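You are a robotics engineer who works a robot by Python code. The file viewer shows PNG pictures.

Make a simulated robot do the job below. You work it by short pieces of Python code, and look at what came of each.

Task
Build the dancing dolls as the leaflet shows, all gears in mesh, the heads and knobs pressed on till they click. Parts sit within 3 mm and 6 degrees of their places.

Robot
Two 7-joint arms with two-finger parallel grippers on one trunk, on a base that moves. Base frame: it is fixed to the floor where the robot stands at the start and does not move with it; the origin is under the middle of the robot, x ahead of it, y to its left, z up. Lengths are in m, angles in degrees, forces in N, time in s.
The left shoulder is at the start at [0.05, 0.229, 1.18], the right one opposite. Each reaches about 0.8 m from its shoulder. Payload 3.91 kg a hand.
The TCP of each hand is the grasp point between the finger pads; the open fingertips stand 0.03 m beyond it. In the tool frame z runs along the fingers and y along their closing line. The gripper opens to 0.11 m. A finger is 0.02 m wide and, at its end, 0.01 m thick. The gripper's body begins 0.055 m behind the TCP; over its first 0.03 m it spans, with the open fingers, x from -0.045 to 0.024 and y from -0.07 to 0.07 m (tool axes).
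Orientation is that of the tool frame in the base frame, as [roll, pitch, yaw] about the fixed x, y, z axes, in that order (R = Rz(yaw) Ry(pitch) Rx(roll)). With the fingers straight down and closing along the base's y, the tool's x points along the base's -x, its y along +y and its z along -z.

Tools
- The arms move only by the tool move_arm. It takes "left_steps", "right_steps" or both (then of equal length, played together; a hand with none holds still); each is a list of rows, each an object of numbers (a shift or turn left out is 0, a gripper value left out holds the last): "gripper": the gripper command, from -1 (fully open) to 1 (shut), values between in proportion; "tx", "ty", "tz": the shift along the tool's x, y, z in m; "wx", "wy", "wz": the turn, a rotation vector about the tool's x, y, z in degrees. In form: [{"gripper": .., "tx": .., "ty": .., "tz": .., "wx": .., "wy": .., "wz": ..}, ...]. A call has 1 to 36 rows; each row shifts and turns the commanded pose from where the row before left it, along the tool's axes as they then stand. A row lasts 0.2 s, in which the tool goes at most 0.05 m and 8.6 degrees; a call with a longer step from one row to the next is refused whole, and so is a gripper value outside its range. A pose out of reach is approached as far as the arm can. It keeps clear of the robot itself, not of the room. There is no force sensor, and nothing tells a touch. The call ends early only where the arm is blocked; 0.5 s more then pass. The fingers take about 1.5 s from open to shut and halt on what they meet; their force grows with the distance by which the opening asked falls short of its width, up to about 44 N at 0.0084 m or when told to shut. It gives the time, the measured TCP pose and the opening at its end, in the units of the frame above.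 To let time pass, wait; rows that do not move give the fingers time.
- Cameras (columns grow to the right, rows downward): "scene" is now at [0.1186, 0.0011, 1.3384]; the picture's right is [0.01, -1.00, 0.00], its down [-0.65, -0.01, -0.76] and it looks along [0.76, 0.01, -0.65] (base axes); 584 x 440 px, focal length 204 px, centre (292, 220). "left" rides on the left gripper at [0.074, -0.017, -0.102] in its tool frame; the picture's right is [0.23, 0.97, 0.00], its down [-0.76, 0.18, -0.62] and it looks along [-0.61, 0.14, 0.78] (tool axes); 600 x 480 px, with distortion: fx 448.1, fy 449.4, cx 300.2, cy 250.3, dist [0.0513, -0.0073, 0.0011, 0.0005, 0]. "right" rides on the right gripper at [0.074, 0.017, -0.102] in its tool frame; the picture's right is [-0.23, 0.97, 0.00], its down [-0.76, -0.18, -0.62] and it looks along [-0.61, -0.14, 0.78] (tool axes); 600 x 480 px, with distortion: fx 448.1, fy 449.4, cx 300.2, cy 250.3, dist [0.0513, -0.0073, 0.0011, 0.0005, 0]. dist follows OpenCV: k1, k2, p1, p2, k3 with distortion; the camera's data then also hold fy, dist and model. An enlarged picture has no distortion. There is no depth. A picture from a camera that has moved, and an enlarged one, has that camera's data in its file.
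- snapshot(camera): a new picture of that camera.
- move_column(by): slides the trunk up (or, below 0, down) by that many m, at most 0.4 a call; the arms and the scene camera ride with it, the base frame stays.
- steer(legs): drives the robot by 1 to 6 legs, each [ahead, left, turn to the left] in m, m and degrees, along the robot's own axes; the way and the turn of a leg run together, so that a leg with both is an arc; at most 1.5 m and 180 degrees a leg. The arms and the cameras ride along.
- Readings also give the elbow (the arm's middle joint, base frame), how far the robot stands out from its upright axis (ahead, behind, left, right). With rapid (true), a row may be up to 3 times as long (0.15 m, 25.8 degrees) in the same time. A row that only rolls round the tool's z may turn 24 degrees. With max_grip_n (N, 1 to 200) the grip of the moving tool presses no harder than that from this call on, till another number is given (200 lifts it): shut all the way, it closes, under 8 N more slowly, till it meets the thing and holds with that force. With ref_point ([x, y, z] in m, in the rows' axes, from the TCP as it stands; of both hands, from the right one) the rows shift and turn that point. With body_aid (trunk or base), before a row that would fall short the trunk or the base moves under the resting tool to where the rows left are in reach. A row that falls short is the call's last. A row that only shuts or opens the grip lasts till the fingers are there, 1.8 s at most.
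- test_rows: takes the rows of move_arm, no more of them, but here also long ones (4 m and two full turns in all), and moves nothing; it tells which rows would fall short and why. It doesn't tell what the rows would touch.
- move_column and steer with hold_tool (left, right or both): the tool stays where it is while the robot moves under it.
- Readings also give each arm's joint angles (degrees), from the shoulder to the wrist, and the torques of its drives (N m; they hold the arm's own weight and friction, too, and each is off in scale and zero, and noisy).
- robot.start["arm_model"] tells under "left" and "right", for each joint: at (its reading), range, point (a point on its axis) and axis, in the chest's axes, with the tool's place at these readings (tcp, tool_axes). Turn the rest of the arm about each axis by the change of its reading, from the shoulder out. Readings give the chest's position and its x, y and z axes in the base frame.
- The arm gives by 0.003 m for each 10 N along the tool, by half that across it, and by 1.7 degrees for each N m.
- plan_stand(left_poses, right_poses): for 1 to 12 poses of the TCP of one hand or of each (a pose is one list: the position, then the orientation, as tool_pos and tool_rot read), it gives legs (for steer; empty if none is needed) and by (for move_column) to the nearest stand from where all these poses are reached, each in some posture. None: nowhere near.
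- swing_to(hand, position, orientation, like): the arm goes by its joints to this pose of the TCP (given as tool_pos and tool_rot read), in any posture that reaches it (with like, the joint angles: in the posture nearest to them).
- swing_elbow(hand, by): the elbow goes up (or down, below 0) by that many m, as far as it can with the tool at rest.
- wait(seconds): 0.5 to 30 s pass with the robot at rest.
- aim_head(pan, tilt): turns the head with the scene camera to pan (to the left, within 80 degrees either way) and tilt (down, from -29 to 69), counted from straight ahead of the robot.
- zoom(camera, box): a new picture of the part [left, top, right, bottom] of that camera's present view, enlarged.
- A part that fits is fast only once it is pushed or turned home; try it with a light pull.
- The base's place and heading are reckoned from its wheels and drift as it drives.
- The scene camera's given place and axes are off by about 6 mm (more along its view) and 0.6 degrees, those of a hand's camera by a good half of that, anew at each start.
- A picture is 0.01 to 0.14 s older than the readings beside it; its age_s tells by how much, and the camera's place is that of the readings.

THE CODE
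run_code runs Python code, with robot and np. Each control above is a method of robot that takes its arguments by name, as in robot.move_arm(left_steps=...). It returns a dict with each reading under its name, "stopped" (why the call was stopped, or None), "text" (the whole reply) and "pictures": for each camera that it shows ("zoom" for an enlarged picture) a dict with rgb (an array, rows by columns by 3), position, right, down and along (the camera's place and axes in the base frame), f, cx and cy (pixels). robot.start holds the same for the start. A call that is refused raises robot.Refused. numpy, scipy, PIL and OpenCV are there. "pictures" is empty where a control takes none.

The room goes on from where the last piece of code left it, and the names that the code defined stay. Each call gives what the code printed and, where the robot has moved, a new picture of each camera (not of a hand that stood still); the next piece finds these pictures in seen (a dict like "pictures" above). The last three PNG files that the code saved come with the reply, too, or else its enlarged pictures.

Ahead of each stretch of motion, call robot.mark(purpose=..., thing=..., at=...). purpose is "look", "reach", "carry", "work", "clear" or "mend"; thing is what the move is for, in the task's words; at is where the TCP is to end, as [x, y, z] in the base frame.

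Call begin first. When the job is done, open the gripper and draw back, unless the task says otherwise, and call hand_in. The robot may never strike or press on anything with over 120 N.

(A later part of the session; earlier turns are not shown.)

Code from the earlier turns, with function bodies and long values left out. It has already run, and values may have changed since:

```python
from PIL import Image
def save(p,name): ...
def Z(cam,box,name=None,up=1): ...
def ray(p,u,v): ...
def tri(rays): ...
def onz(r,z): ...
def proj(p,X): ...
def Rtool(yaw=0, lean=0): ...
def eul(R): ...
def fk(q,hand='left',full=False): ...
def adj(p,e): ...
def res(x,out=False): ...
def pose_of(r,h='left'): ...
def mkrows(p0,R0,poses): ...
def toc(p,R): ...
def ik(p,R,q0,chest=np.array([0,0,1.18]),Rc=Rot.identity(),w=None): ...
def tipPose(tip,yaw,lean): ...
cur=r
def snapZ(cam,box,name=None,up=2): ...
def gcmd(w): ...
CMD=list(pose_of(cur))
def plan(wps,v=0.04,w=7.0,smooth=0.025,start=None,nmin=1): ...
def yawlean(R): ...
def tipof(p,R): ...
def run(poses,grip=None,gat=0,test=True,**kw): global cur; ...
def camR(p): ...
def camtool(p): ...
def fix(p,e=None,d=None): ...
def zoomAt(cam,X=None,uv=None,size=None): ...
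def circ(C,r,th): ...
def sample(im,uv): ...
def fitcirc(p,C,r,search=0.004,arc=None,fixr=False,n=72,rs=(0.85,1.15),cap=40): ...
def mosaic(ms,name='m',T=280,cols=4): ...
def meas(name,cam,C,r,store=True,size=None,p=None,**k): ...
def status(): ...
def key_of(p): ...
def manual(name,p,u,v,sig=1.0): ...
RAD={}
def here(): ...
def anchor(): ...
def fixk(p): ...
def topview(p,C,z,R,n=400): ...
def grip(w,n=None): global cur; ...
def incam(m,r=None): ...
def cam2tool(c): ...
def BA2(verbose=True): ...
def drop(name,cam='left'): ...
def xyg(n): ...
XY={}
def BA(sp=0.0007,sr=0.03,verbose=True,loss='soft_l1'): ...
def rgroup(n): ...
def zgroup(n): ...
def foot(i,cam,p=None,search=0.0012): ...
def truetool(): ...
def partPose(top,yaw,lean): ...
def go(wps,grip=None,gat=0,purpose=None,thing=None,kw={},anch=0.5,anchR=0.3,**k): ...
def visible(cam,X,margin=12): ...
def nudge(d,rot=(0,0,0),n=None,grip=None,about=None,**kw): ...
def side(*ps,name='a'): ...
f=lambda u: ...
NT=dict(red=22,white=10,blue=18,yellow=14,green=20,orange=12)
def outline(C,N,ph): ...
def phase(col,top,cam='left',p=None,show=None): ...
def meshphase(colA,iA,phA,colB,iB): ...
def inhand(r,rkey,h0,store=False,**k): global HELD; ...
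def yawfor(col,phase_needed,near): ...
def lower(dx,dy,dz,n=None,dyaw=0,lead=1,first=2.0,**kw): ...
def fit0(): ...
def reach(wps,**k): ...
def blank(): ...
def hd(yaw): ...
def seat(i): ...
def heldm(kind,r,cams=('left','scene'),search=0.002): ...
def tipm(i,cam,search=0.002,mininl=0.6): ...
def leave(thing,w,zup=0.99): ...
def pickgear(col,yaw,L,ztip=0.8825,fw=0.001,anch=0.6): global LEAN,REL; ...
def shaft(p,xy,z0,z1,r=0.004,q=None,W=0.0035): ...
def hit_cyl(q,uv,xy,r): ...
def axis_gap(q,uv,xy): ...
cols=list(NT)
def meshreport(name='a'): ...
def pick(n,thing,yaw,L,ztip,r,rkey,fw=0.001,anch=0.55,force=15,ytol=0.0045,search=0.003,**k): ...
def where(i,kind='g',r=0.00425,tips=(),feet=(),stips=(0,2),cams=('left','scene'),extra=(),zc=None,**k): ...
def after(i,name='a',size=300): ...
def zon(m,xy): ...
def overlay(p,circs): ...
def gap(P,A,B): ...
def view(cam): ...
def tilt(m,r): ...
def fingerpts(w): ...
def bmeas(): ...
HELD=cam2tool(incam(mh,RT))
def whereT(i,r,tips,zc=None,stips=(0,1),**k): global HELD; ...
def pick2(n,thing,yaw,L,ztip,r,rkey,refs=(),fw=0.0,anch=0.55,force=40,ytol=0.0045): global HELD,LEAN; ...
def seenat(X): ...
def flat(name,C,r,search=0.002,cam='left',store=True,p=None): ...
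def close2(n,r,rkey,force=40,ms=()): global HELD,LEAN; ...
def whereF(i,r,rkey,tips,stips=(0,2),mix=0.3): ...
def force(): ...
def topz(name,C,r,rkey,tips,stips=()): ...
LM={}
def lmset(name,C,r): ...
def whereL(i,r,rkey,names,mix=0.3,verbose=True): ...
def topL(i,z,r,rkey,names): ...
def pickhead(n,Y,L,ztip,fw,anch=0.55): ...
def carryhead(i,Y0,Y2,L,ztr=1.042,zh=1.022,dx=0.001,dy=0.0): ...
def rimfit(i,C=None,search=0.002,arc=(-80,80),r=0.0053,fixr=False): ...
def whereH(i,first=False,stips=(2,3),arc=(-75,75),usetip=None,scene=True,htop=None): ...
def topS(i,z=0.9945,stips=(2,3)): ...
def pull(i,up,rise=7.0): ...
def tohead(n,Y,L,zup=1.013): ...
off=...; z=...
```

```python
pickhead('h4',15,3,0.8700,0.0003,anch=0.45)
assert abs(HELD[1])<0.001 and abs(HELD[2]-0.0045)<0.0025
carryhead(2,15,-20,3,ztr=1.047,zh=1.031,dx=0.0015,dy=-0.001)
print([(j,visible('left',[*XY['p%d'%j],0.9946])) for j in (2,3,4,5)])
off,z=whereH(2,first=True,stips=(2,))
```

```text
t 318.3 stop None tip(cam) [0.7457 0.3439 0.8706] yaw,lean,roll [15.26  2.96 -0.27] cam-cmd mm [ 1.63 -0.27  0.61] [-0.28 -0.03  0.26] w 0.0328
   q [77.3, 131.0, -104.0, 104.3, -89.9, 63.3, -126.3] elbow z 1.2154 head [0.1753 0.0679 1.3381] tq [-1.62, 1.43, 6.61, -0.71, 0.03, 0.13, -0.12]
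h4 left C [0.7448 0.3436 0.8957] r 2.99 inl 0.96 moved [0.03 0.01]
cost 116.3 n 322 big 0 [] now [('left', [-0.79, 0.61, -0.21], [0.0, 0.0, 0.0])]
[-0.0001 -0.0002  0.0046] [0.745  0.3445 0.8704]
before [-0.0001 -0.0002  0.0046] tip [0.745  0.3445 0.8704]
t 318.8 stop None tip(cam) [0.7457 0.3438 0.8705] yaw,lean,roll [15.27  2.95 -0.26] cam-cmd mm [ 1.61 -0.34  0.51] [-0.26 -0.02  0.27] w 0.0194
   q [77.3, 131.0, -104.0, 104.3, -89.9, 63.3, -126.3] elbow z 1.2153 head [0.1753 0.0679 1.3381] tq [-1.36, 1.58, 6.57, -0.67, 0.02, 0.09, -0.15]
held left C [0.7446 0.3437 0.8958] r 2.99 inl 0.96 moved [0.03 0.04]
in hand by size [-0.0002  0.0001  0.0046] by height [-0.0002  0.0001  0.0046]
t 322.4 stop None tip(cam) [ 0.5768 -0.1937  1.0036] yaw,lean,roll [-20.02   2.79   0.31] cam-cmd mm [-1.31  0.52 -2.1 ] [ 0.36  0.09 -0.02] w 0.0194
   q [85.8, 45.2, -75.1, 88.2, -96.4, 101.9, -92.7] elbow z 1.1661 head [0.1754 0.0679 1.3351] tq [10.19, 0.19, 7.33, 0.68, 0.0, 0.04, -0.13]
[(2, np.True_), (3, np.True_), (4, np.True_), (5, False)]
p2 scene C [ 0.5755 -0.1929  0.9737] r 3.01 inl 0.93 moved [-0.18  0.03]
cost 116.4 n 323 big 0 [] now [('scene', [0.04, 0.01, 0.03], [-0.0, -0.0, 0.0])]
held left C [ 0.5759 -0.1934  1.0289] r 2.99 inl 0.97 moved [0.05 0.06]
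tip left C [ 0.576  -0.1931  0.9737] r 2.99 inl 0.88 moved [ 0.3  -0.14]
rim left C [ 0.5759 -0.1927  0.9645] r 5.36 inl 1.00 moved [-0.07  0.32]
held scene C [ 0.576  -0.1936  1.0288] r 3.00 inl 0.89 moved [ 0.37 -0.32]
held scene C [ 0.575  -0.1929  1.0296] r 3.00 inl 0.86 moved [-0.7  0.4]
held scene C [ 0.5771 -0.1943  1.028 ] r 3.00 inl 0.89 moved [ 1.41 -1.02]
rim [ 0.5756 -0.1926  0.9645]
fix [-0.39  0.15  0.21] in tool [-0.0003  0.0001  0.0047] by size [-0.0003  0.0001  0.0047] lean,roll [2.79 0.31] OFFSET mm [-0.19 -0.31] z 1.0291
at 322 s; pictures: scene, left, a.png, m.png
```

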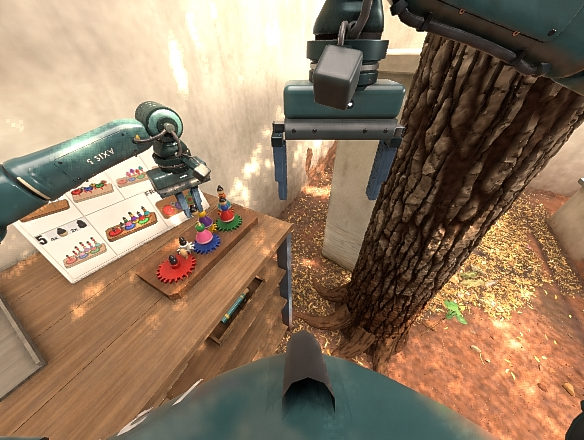

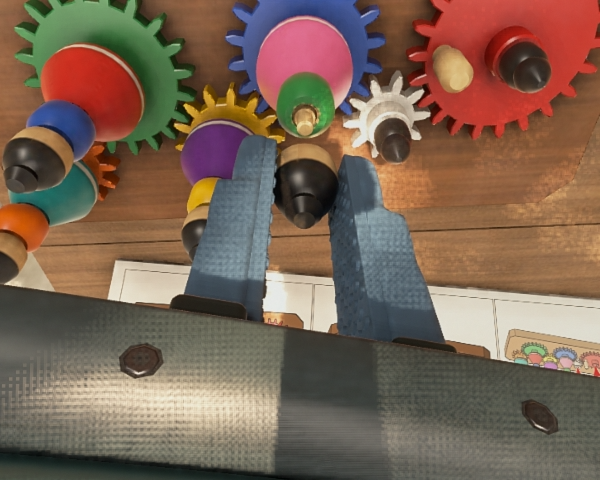

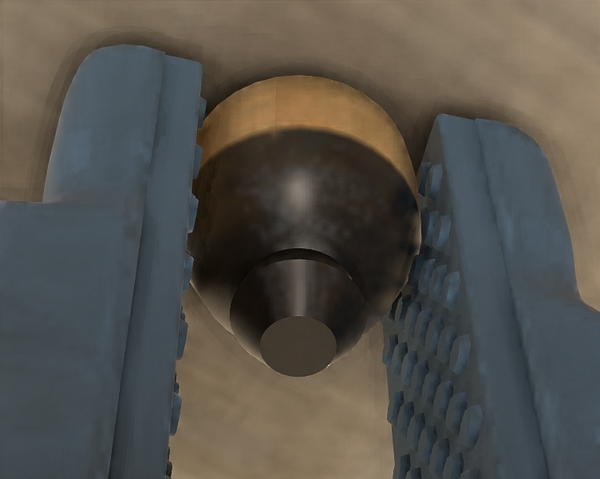

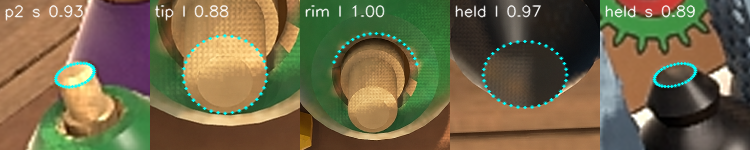

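```python
robot.mark(purpose='carry',thing='head',at=[float(XY['p2'][0]),float(XY['p2'][1]),1.009])
lower(0.2,0.4,-24.0)
off,z=whereH(2,stips=(),arc=(-55,55));after(2)
```

```text
t 323.8 stop None tip(cam) [ 0.5752 -0.1936  0.9794] yaw,lean,roll [-20.05   2.84   0.2 ] cam-cmd mm [-3.1   0.28 -2.27] [ 0.24  0.08 -0.05] w 0.0194
   q [83.4, 45.6, -76.0, 88.9, -97.8, 99.2, -92.5] elbow z 1.1571 head [0.1753 0.0679 1.3351] tq [10.08, 0.48, 7.05, 0.82, -0.07, 0.04, -0.12]
held left C [ 0.5743 -0.1932  1.0047] r 2.99 inl 0.97 moved [0.04 0.01]
rim left C [ 0.5749 -0.193   0.9645] r 5.36 inl 1.00 moved [-0.74 -0.37]
held scene C [ 0.5752 -0.1932  1.005 ] r 3.00 inl 0.89 moved [ 0.3  -0.37]
held scene C [ 0.5742 -0.1926  1.0058] r 3.00 inl 0.88 moved [-0.69  0.28]
held scene C [ 0.5762 -0.1939  1.0042] r 3.00 inl 0.89 moved [ 1.29 -1.03]
fix [0.39 0.4  0.63] in tool [-0.0002  0.0001  0.0046] by size [-0.0002  0.0001  0.0046] lean,roll [2.84 0.2 ] OFFSET mm [-1.02  0.08] z 1.0054
top now [ 0.5743 -0.1932  1.0047]
at 324 s; pictures: scene, left, m.png, a.png
```

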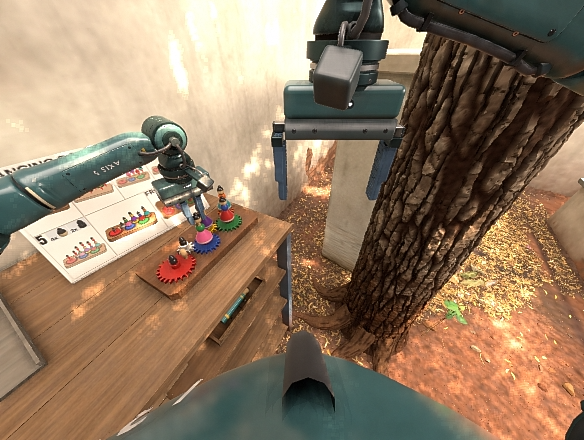

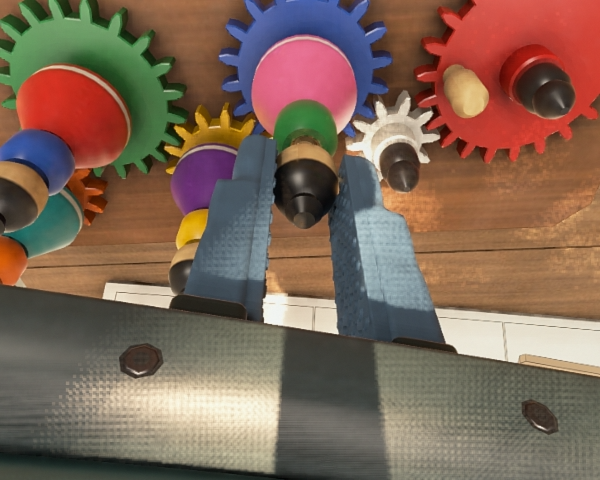

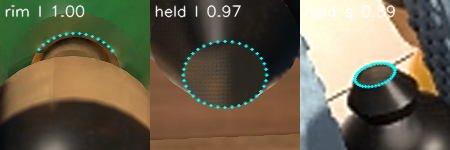

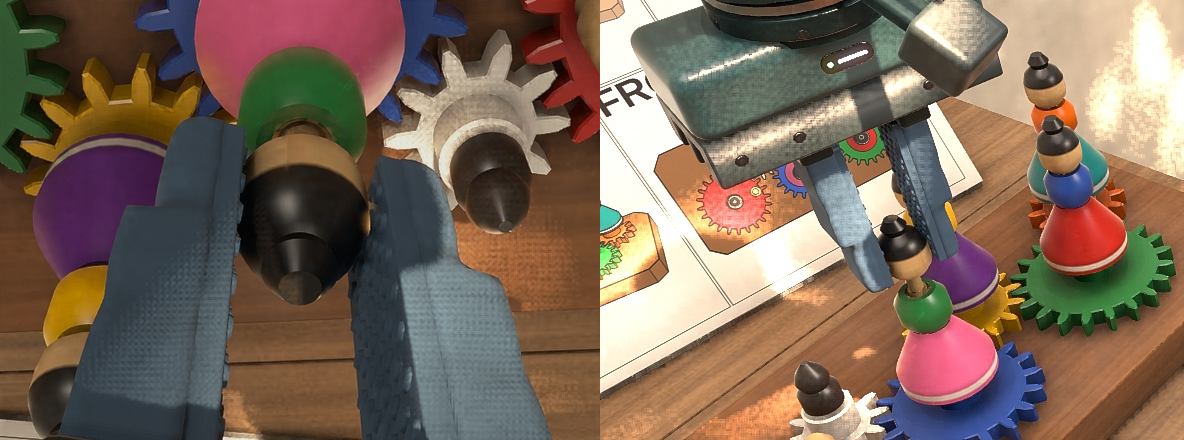

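```python
tq0=np.array(cur['left_joint torques'])
robot.mark(purpose='work',thing='head',at=[float(XY['p2'][0]),float(XY['p2'][1]),0.999])
lower(0.6,-0.1,-14.5,n=4,first=0.6);force()
off,z=whereH(2,stips=(),arc=(-30,30))
if z<1.0 and np.linalg.norm(off)<1.8:
    nudge([0,0,-6.0],n=3);force();off,z=whereH(2,stips=(),arc=(-30,30))
after(2)
```

```text
t 325.1 stop None tip(cam) [ 0.5775 -0.1937  0.9695] yaw,lean,roll [-20.07   3.01   0.05] cam-cmd mm [-1.52  0.41  2.33] [ 0.04 -0.03 -0.07] w 0.0194
   q [82.2, 45.8, -76.4, 88.9, -98.7, 97.8, -92.7] elbow z 1.151 head [0.1746 0.0686 1.3352] tq [6.85, -0.37, 3.81, -0.08, 0.11, -0.16, -0.17]
hand pushes with about [ 0.2 -2.3 -9. ] N
held left C [ 0.5764 -0.1932  0.9948] r 2.99 inl 0.97 moved [0.09 0.04]
rim left C [ 0.5748 -0.193   0.9645] r 5.36 inl 0.40 moved [-0.89 -0.44]
held scene C [ 0.5753 -0.1925  0.9949] r 3.00 inl 0.69 moved [-1.12  0.71]
held scene C [ 0.5771 -0.1934  0.9957] r 3.00 inl 0.43 moved [ 0.66 -0.16]
held scene C [ 0.5762 -0.1931  0.9941] r 3.00 inl 0.72 moved [-0.16  0.09]
fix [-0.34  0.2  -0.56] in tool [-0.0002  0.0001  0.0046] by size [-0.0001  0.      0.0044] lean,roll [3.01 0.05] OFFSET mm [ 0.35 -0.1 ] z 0.9943
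t 325.9 stop None tip(cam) [ 0.5757 -0.1937  0.9686] yaw,lean,roll [-20.17   3.19  -0.1 ] cam-cmd mm [-3.34  0.53  7.43] [-0.16 -0.14 -0.17] w 0.0194
   q [82.1, 45.8, -76.3, 88.9, -99.0, 97.6, -92.6] elbow z 1.151 head [0.174  0.0695 1.3355] tq [3.65, -0.33, 0.54, 0.29, 0.27, -0.52, -0.13]
   dq [-0.1  0.   0.1  0.  -0.3 -0.2  0.1]
hand pushes with about [ -0.3  -1.8 -16.5] N
held left C [ 0.5746 -0.1931  0.9939] r 3.00 inl 0.96 moved [0.04 0.03]
rim left C [ 0.5777 -0.1932  0.9645] r 5.36 inl 0.53 moved [ 2.1  -0.59]
held scene C [ 0.5763 -0.1932  0.994 ] r 3.00 inl 0.51 moved [ 1.7  -0.03]
held scene C [ 0.5753 -0.1925  0.9948] r 3.00 inl 0.54 moved [0.75 0.61]
held scene C [ 0.5754 -0.1942  0.9932] r 3.00 inl 0.29 moved [ 0.87 -1.11]
fix [0. 0. 0.] in tool [-0.0001  0.      0.0046] by size [0.     0.     0.0043] lean,roll [ 3.19 -0.1 ] OFFSET mm [-1.14 -0.22] z 0.994
top now [ 0.5747 -0.1931  0.9939]
at 326 s; pictures: scene, left, m.png, a.png
```

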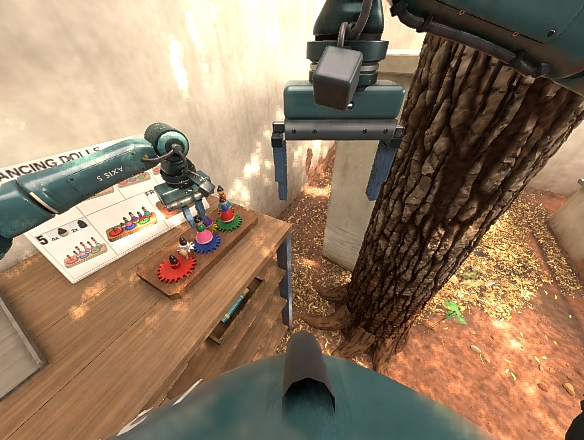

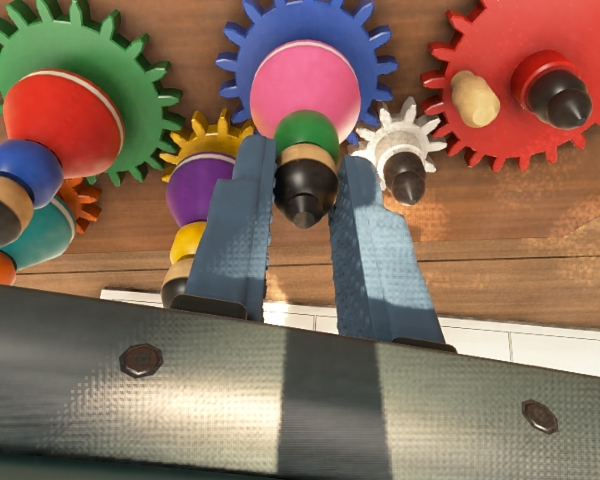

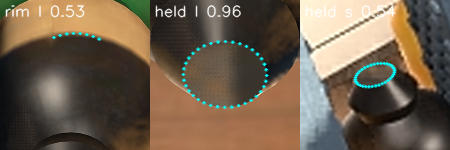

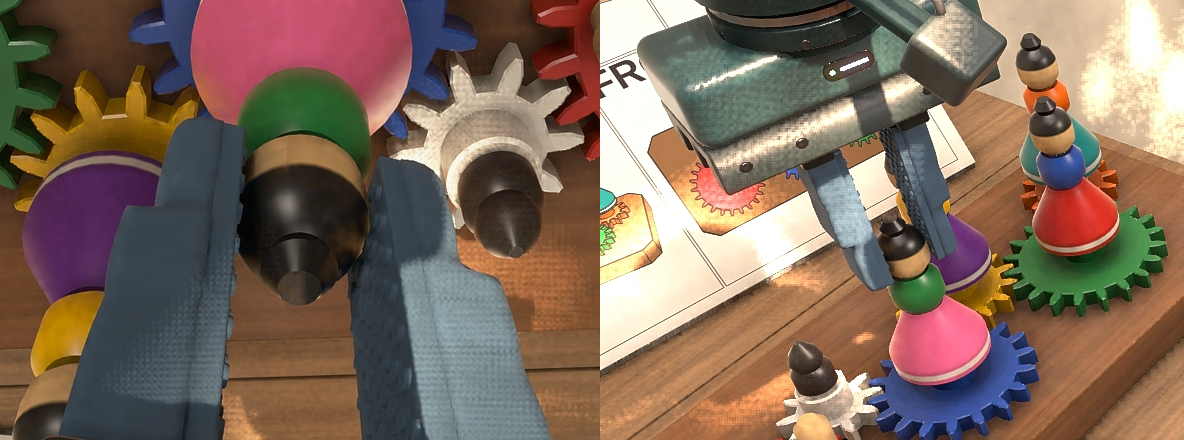

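```python
pull(2,9.0)
LM['k1']=(np.r_[XY['p1'],0.9386],0.0015);LM['k0']=(np.r_[XY['p0'],0.9386],0.0015)
p,R=here();m=flat('top',[*XY['p2'],0.9945],0.003,store=False,search=0.004);hs=cam2tool(incam(m,RAD['bun']));print('top in tool',hs,'was',HELD,'top',p+R.apply(hs));mosaic([m],T=150,cols=2)
after(2)
```

```text
t 326.7 stop None tip(cam) [ 0.5769 -0.1933  0.9697] yaw,lean,roll [-20.12   2.92   0.22] cam-cmd mm [-2.08  0.66 -0.45] [ 0.23  0.   -0.12] w 0.0194
   q [82.3, 45.7, -76.3, 88.9, -98.6, 98.0, -92.7] elbow z 1.151 head [0.1751 0.068  1.3348] tq [9.75, -0.08, 6.22, 0.27, 0.16, 0.22, -0.16]
   dq [ 0.2 -0.1  0.   0.   0.4  0.4 -0.1]
hand pushes with about [-0.1 -0.7 -1.7] N
t 327.3 stop None tip(cam) [ 0.5769 -0.1933  0.9697] yaw,lean,roll [-20.12   2.98   0.19] cam-cmd mm [-2.1   0.69 -0.48] [ 0.19 -0.04 -0.12] w 0.0201
   q [82.2, 45.7, -76.3, 88.9, -98.7, 98.0, -92.6] elbow z 1.151 head [0.1752 0.0681 1.3351] tq [9.4, 0.37, 6.12, 0.99, 0.03, 0.06, -0.12]
t 328.5 stop None tip(cam) [ 0.5764 -0.1932  0.9737] yaw,lean,roll [-20.18   2.8    0.35] cam-cmd mm [-2.6   0.66 -3.47] [ 0.39  0.07 -0.18] w 0.0206
   q [82.8, 45.5, -76.2, 88.7, -98.2, 98.8, -92.6] elbow z 1.1512 head [0.1757 0.0679 1.3351] tq [11.89, -0.49, 8.64, 0.98, 0.02, -0.08, -0.14]
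   dq [ 0.6 -0.2  0.1 -0.2  0.5  0.8  0. ]
hand pushes with about [-1.2 -1.4  3.7] N
top left C [ 0.5754 -0.1931  0.9945] r 3.00 inl 0.93 moved [ 0.06 -0.01]
top in tool [ 0.0002 -0.0002  0.0088] was [-0.0002  0.0001  0.0046] top [ 0.5751 -0.1931  0.9949]
top now [ 0.5754 -0.1929  0.999 ]
at 329 s; pictures: scene, left, m.png, a.png
```

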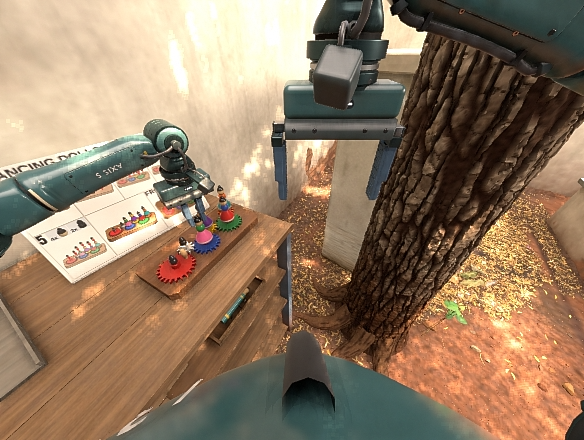

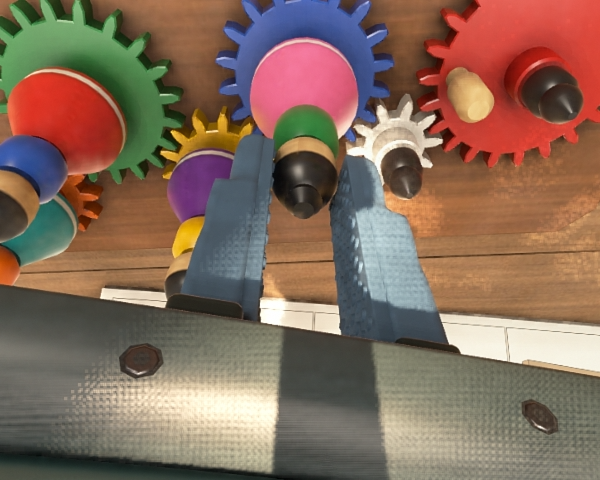

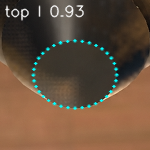

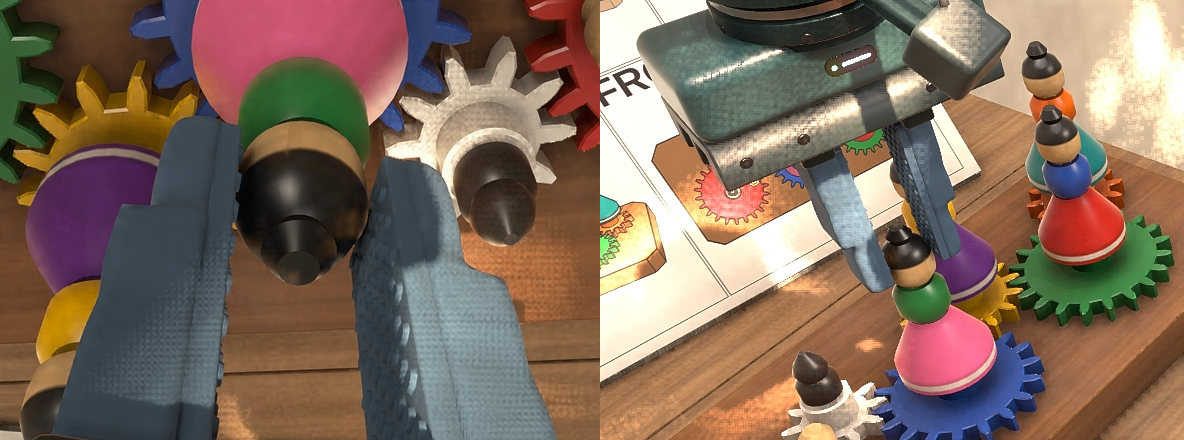

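```python
p=tipof(*CMD);y0,l0,_=yawlean(CMD[1])
w=[tipPose([p[0],p[1],1.025],y0,l0),tipPose([0.535,-0.185,1.085],-12,0)]
print(reach(w))
robot.mark(purpose='clear',thing='head',at=[0.535,-0.185,1.115]);grip(0.036,40)
go(w,grip=0.11,gat=3,purpose='clear',thing='head',w=8,v=0.04,smooth=0.02,anch=0.3)
side(zoomAt('scene',[0.595,-0.22,0.93],size=150),name='a')
```

```text
every row is in reach
t 329.3 stop None tip(cam) [ 0.5766 -0.1939  0.9758] yaw,lean,roll [-20.07   2.81   0.29] cam-cmd mm [-2.4   0.02 -1.38] [ 0.34  0.08 -0.07] w 0.0354
   q [82.9, 45.4, -76.1, 88.5, -98.2, 98.8, -92.7] elbow z 1.1541 head [0.1754 0.0679 1.3351] tq [10.03, 0.07, 6.93, 0.37, -0.03, 0.09, -0.15]
t 330.7 stop None tip(cam) [ 0.5318 -0.1836  1.0836] yaw,lean,roll [-11.9    0.37   0.17] cam-cmd mm [-3.38  1.33 -1.37] [ 0.09 -0.4   0.1 ] w 0.0999
   q [99.9, 43.0, -81.9, 90.1, -82.9, 104.9, -77.6] elbow z 1.2262 head [0.1754 0.068  1.3401] tq [9.87, -0.47, 7.28, -0.71, -0.06, 0.02, -0.12]
at 331 s; pictures: scene, left, a.png
```

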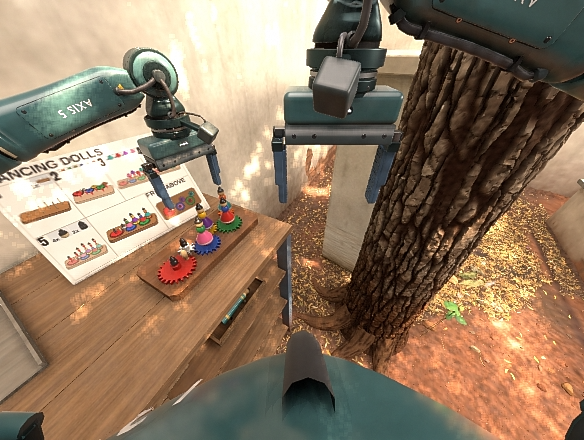

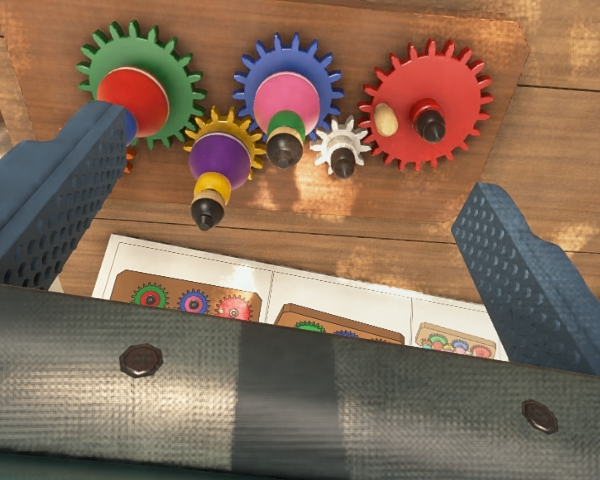

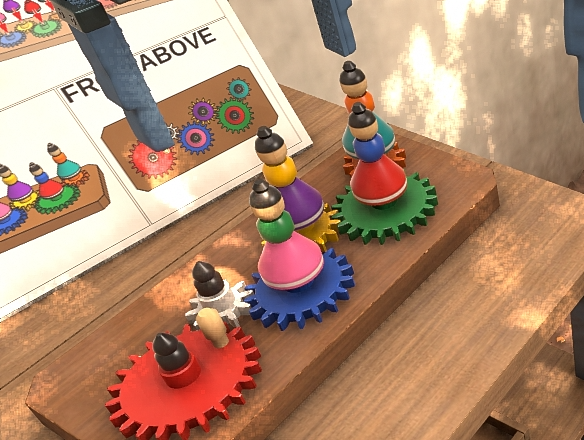

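```python
meshreport('a')
ms=[]
for i in range(6):
    z,r=(0.9386,0.0015) if i<2 else (0.9945,0.003)
    C=np.r_[XY['p%d'%i],z];ps=zoomAt('scene',C)
    cs=[meas('top%d'%i,'scene',C+[0,0,e],r,search=0.0004,store=False,fixr=True,cap=60,p=ps) for e in (0,0.0008)];m=max(cs,key=lambda x:x['inl']);ms.append(m)
    O=fix(ps)['position'];u=m['C']-O;t=((C-O)[:2]@u[:2])/(u[:2]@u[:2]);print(i,'top on the peg axis',O+t*u)
mosaic(ms,T=190,cols=6)
v=view('scene')
a=robot.zoom(camera='scene',box=[98,200,168,253])['pictures']['zoom']['rgb'];b=robot.zoom(camera='left',box=[100,60,420,240])['pictures']['zoom']['rgb']
Hh=max(a.shape[0],b.shape[0]);pad=lambda x:np.pad(x,((0,Hh-x.shape[0]),(0,0),(0,0)))
Image.fromarray(np.hstack([pad(a),pad(b)])).save('b.png')
```

```text
phase red scene 4.5 score 50.0 / 16.7
phase white scene 17.4 score 40.1 / 13.3
phase blue scene 11.5 score 42.0 / 13.2
phase yellow scene 10.5 score 20.4 / 10.2
phase green scene 15.0 score 41.2 / 13.4
phase orange scene 21.5 score 24.5 / 11.5
red white off mid-gap mm -0.62
white blue off mid-gap mm -0.22
blue yellow off mid-gap mm -2.01
yellow green off mid-gap mm -1.14
green orange off mid-gap mm -0.36
top0 scene C [ 0.5866 -0.0953  0.9386] r 1.50 inl 0.82 moved [ 0.02 -0.11]
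top0 scene C [ 0.5857 -0.0949  0.9394] r 1.50 inl 0.82 moved [-0.81  0.23]
0 top on the peg axis [ 0.5865 -0.0953  0.9387]
top1 scene C [ 0.6146 -0.1529  0.9386] r 1.50 inl 0.62 moved [ 0.01 -0.14]
top1 scene C [ 0.6137 -0.1524  0.9394] r 1.50 inl 0.62 moved [-0.88  0.32]
1 top on the peg axis [ 0.6145 -0.1528  0.9387]
top2 scene C [ 0.5758 -0.1935  0.9945] r 3.00 inl 0.62 moved [ 0.04 -0.61]
top2 scene C [ 0.5748 -0.1929  0.9953] r 3.00 inl 0.62 moved [-0.87  0.02]
2 top on the peg axis [ 0.5754 -0.1933  0.9948]
top3 scene C [ 0.6184 -0.2409  0.9945] r 3.00 inl 0.86 moved [0.69 0.31]
top3 scene C [ 0.6173 -0.2402  0.9953] r 3.00 inl 0.86 moved [-0.34  1.03]
3 top on the peg axis [ 0.6181 -0.2407  0.9947]
top4 scene C [ 0.5753 -0.2944  0.9945] r 3.00 inl 0.81 moved [ 0.21 -0.28]
top4 scene C [ 0.5743 -0.2936  0.9953] r 3.00 inl 0.82 moved [-0.72  0.59]
4 top on the peg axis [ 0.575  -0.2942  0.9947]
top5 scene C [ 0.6216 -0.3393  0.9945] r 3.00 inl 0.82 moved [ 0.9  -0.89]
top5 scene C [ 0.6206 -0.3384  0.9953] r 3.00 inl 0.83 moved [-0.16  0.04]
5 top on the peg axis [ 0.6207 -0.3385  0.9952]
at 331 s; pictures: a.png, m.png, b.png
```

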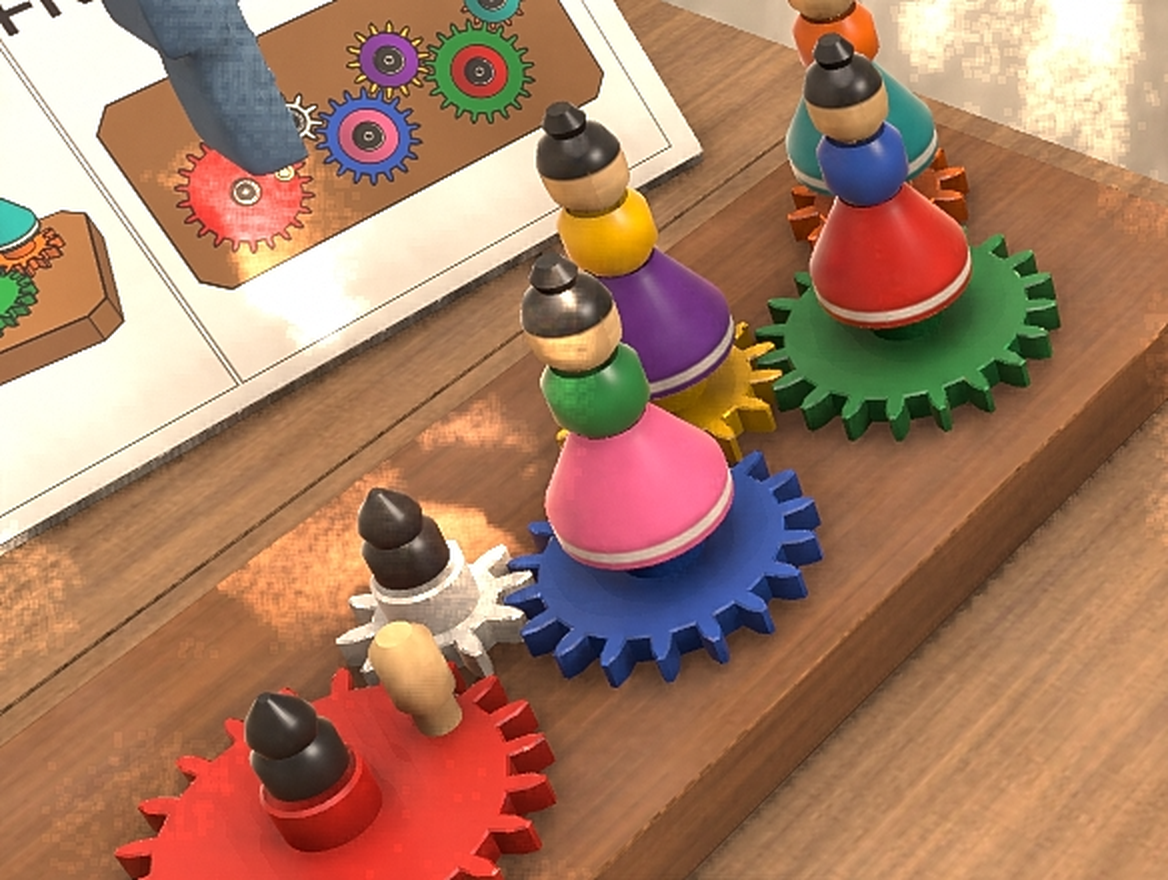

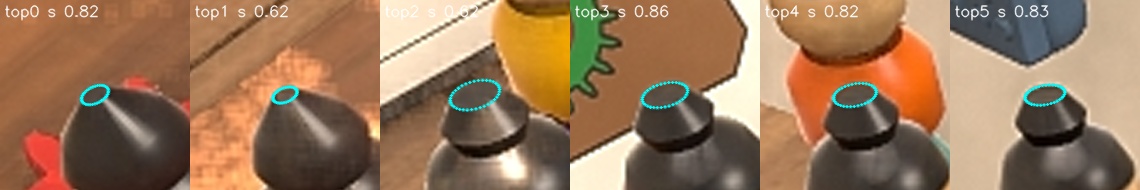

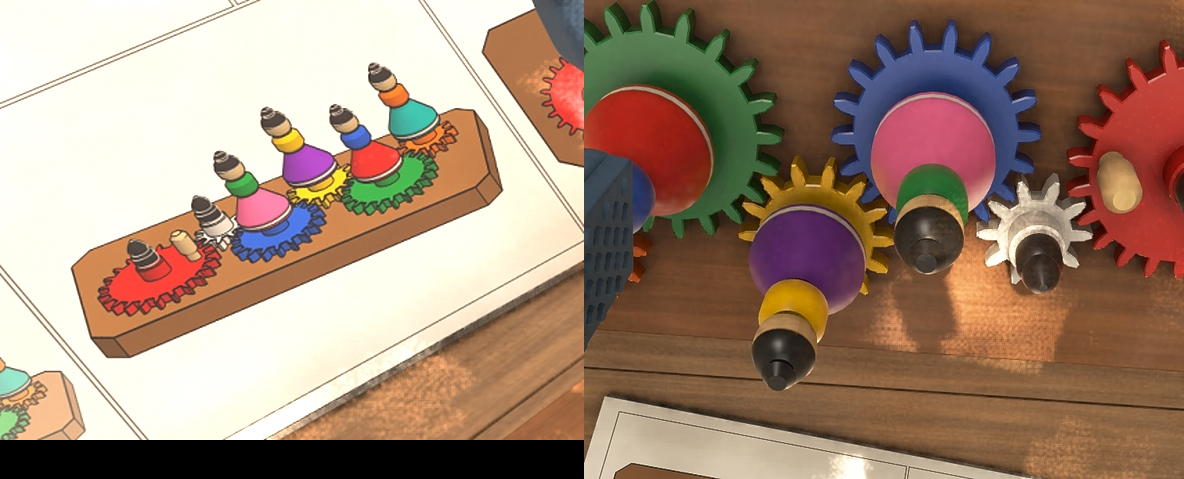

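```python
ims=[]
for i in range(4):
    a,b=XY['p%d'%i],XY['p%d'%(i+1)];f=NT[cols[i]]/(NT[cols[i]]+NT[cols[i+1]]);X=np.r_[a+(b-a)*f,0.893]
    ims.append(np.array(Image.fromarray(zoomAt('left',X,size=80)['rgb']).resize((400,320),Image.LANCZOS)))
for i in (4,5):
    ims.append(np.array(Image.fromarray(zoomAt('scene',np.r_[XY['p%d'%i],0.972],size=32)['rgb']).resize((400,320),Image.LANCZOS)))
Image.fromarray(np.vstack([np.hstack(ims[:3]),np.hstack(ims[3:])])).save('a.png')
for i in range(5):
    try: phase(cols[i],seat(i),'left')
    except Exception as e: print(i,e)
```

```text
phase red left 3.95 score 33.8 / 12.9
phase white left 17.7 score 41.0 / 11.4
phase blue left 11.5 score 39.0 / 11.3
phase yellow left 10.29 score 33.4 / 9.1
phase green left 14.55 score 37.3 / 9.4
at 331 s; pictures: a.png
```

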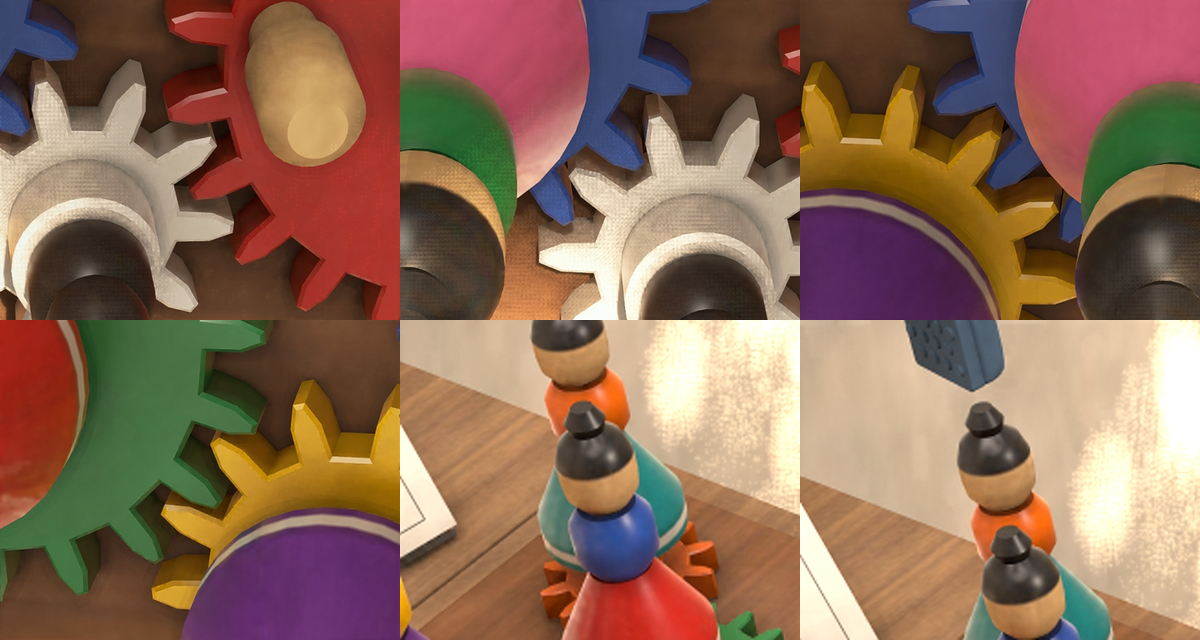

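Request:
hand_in()

```text
Handed in.
```

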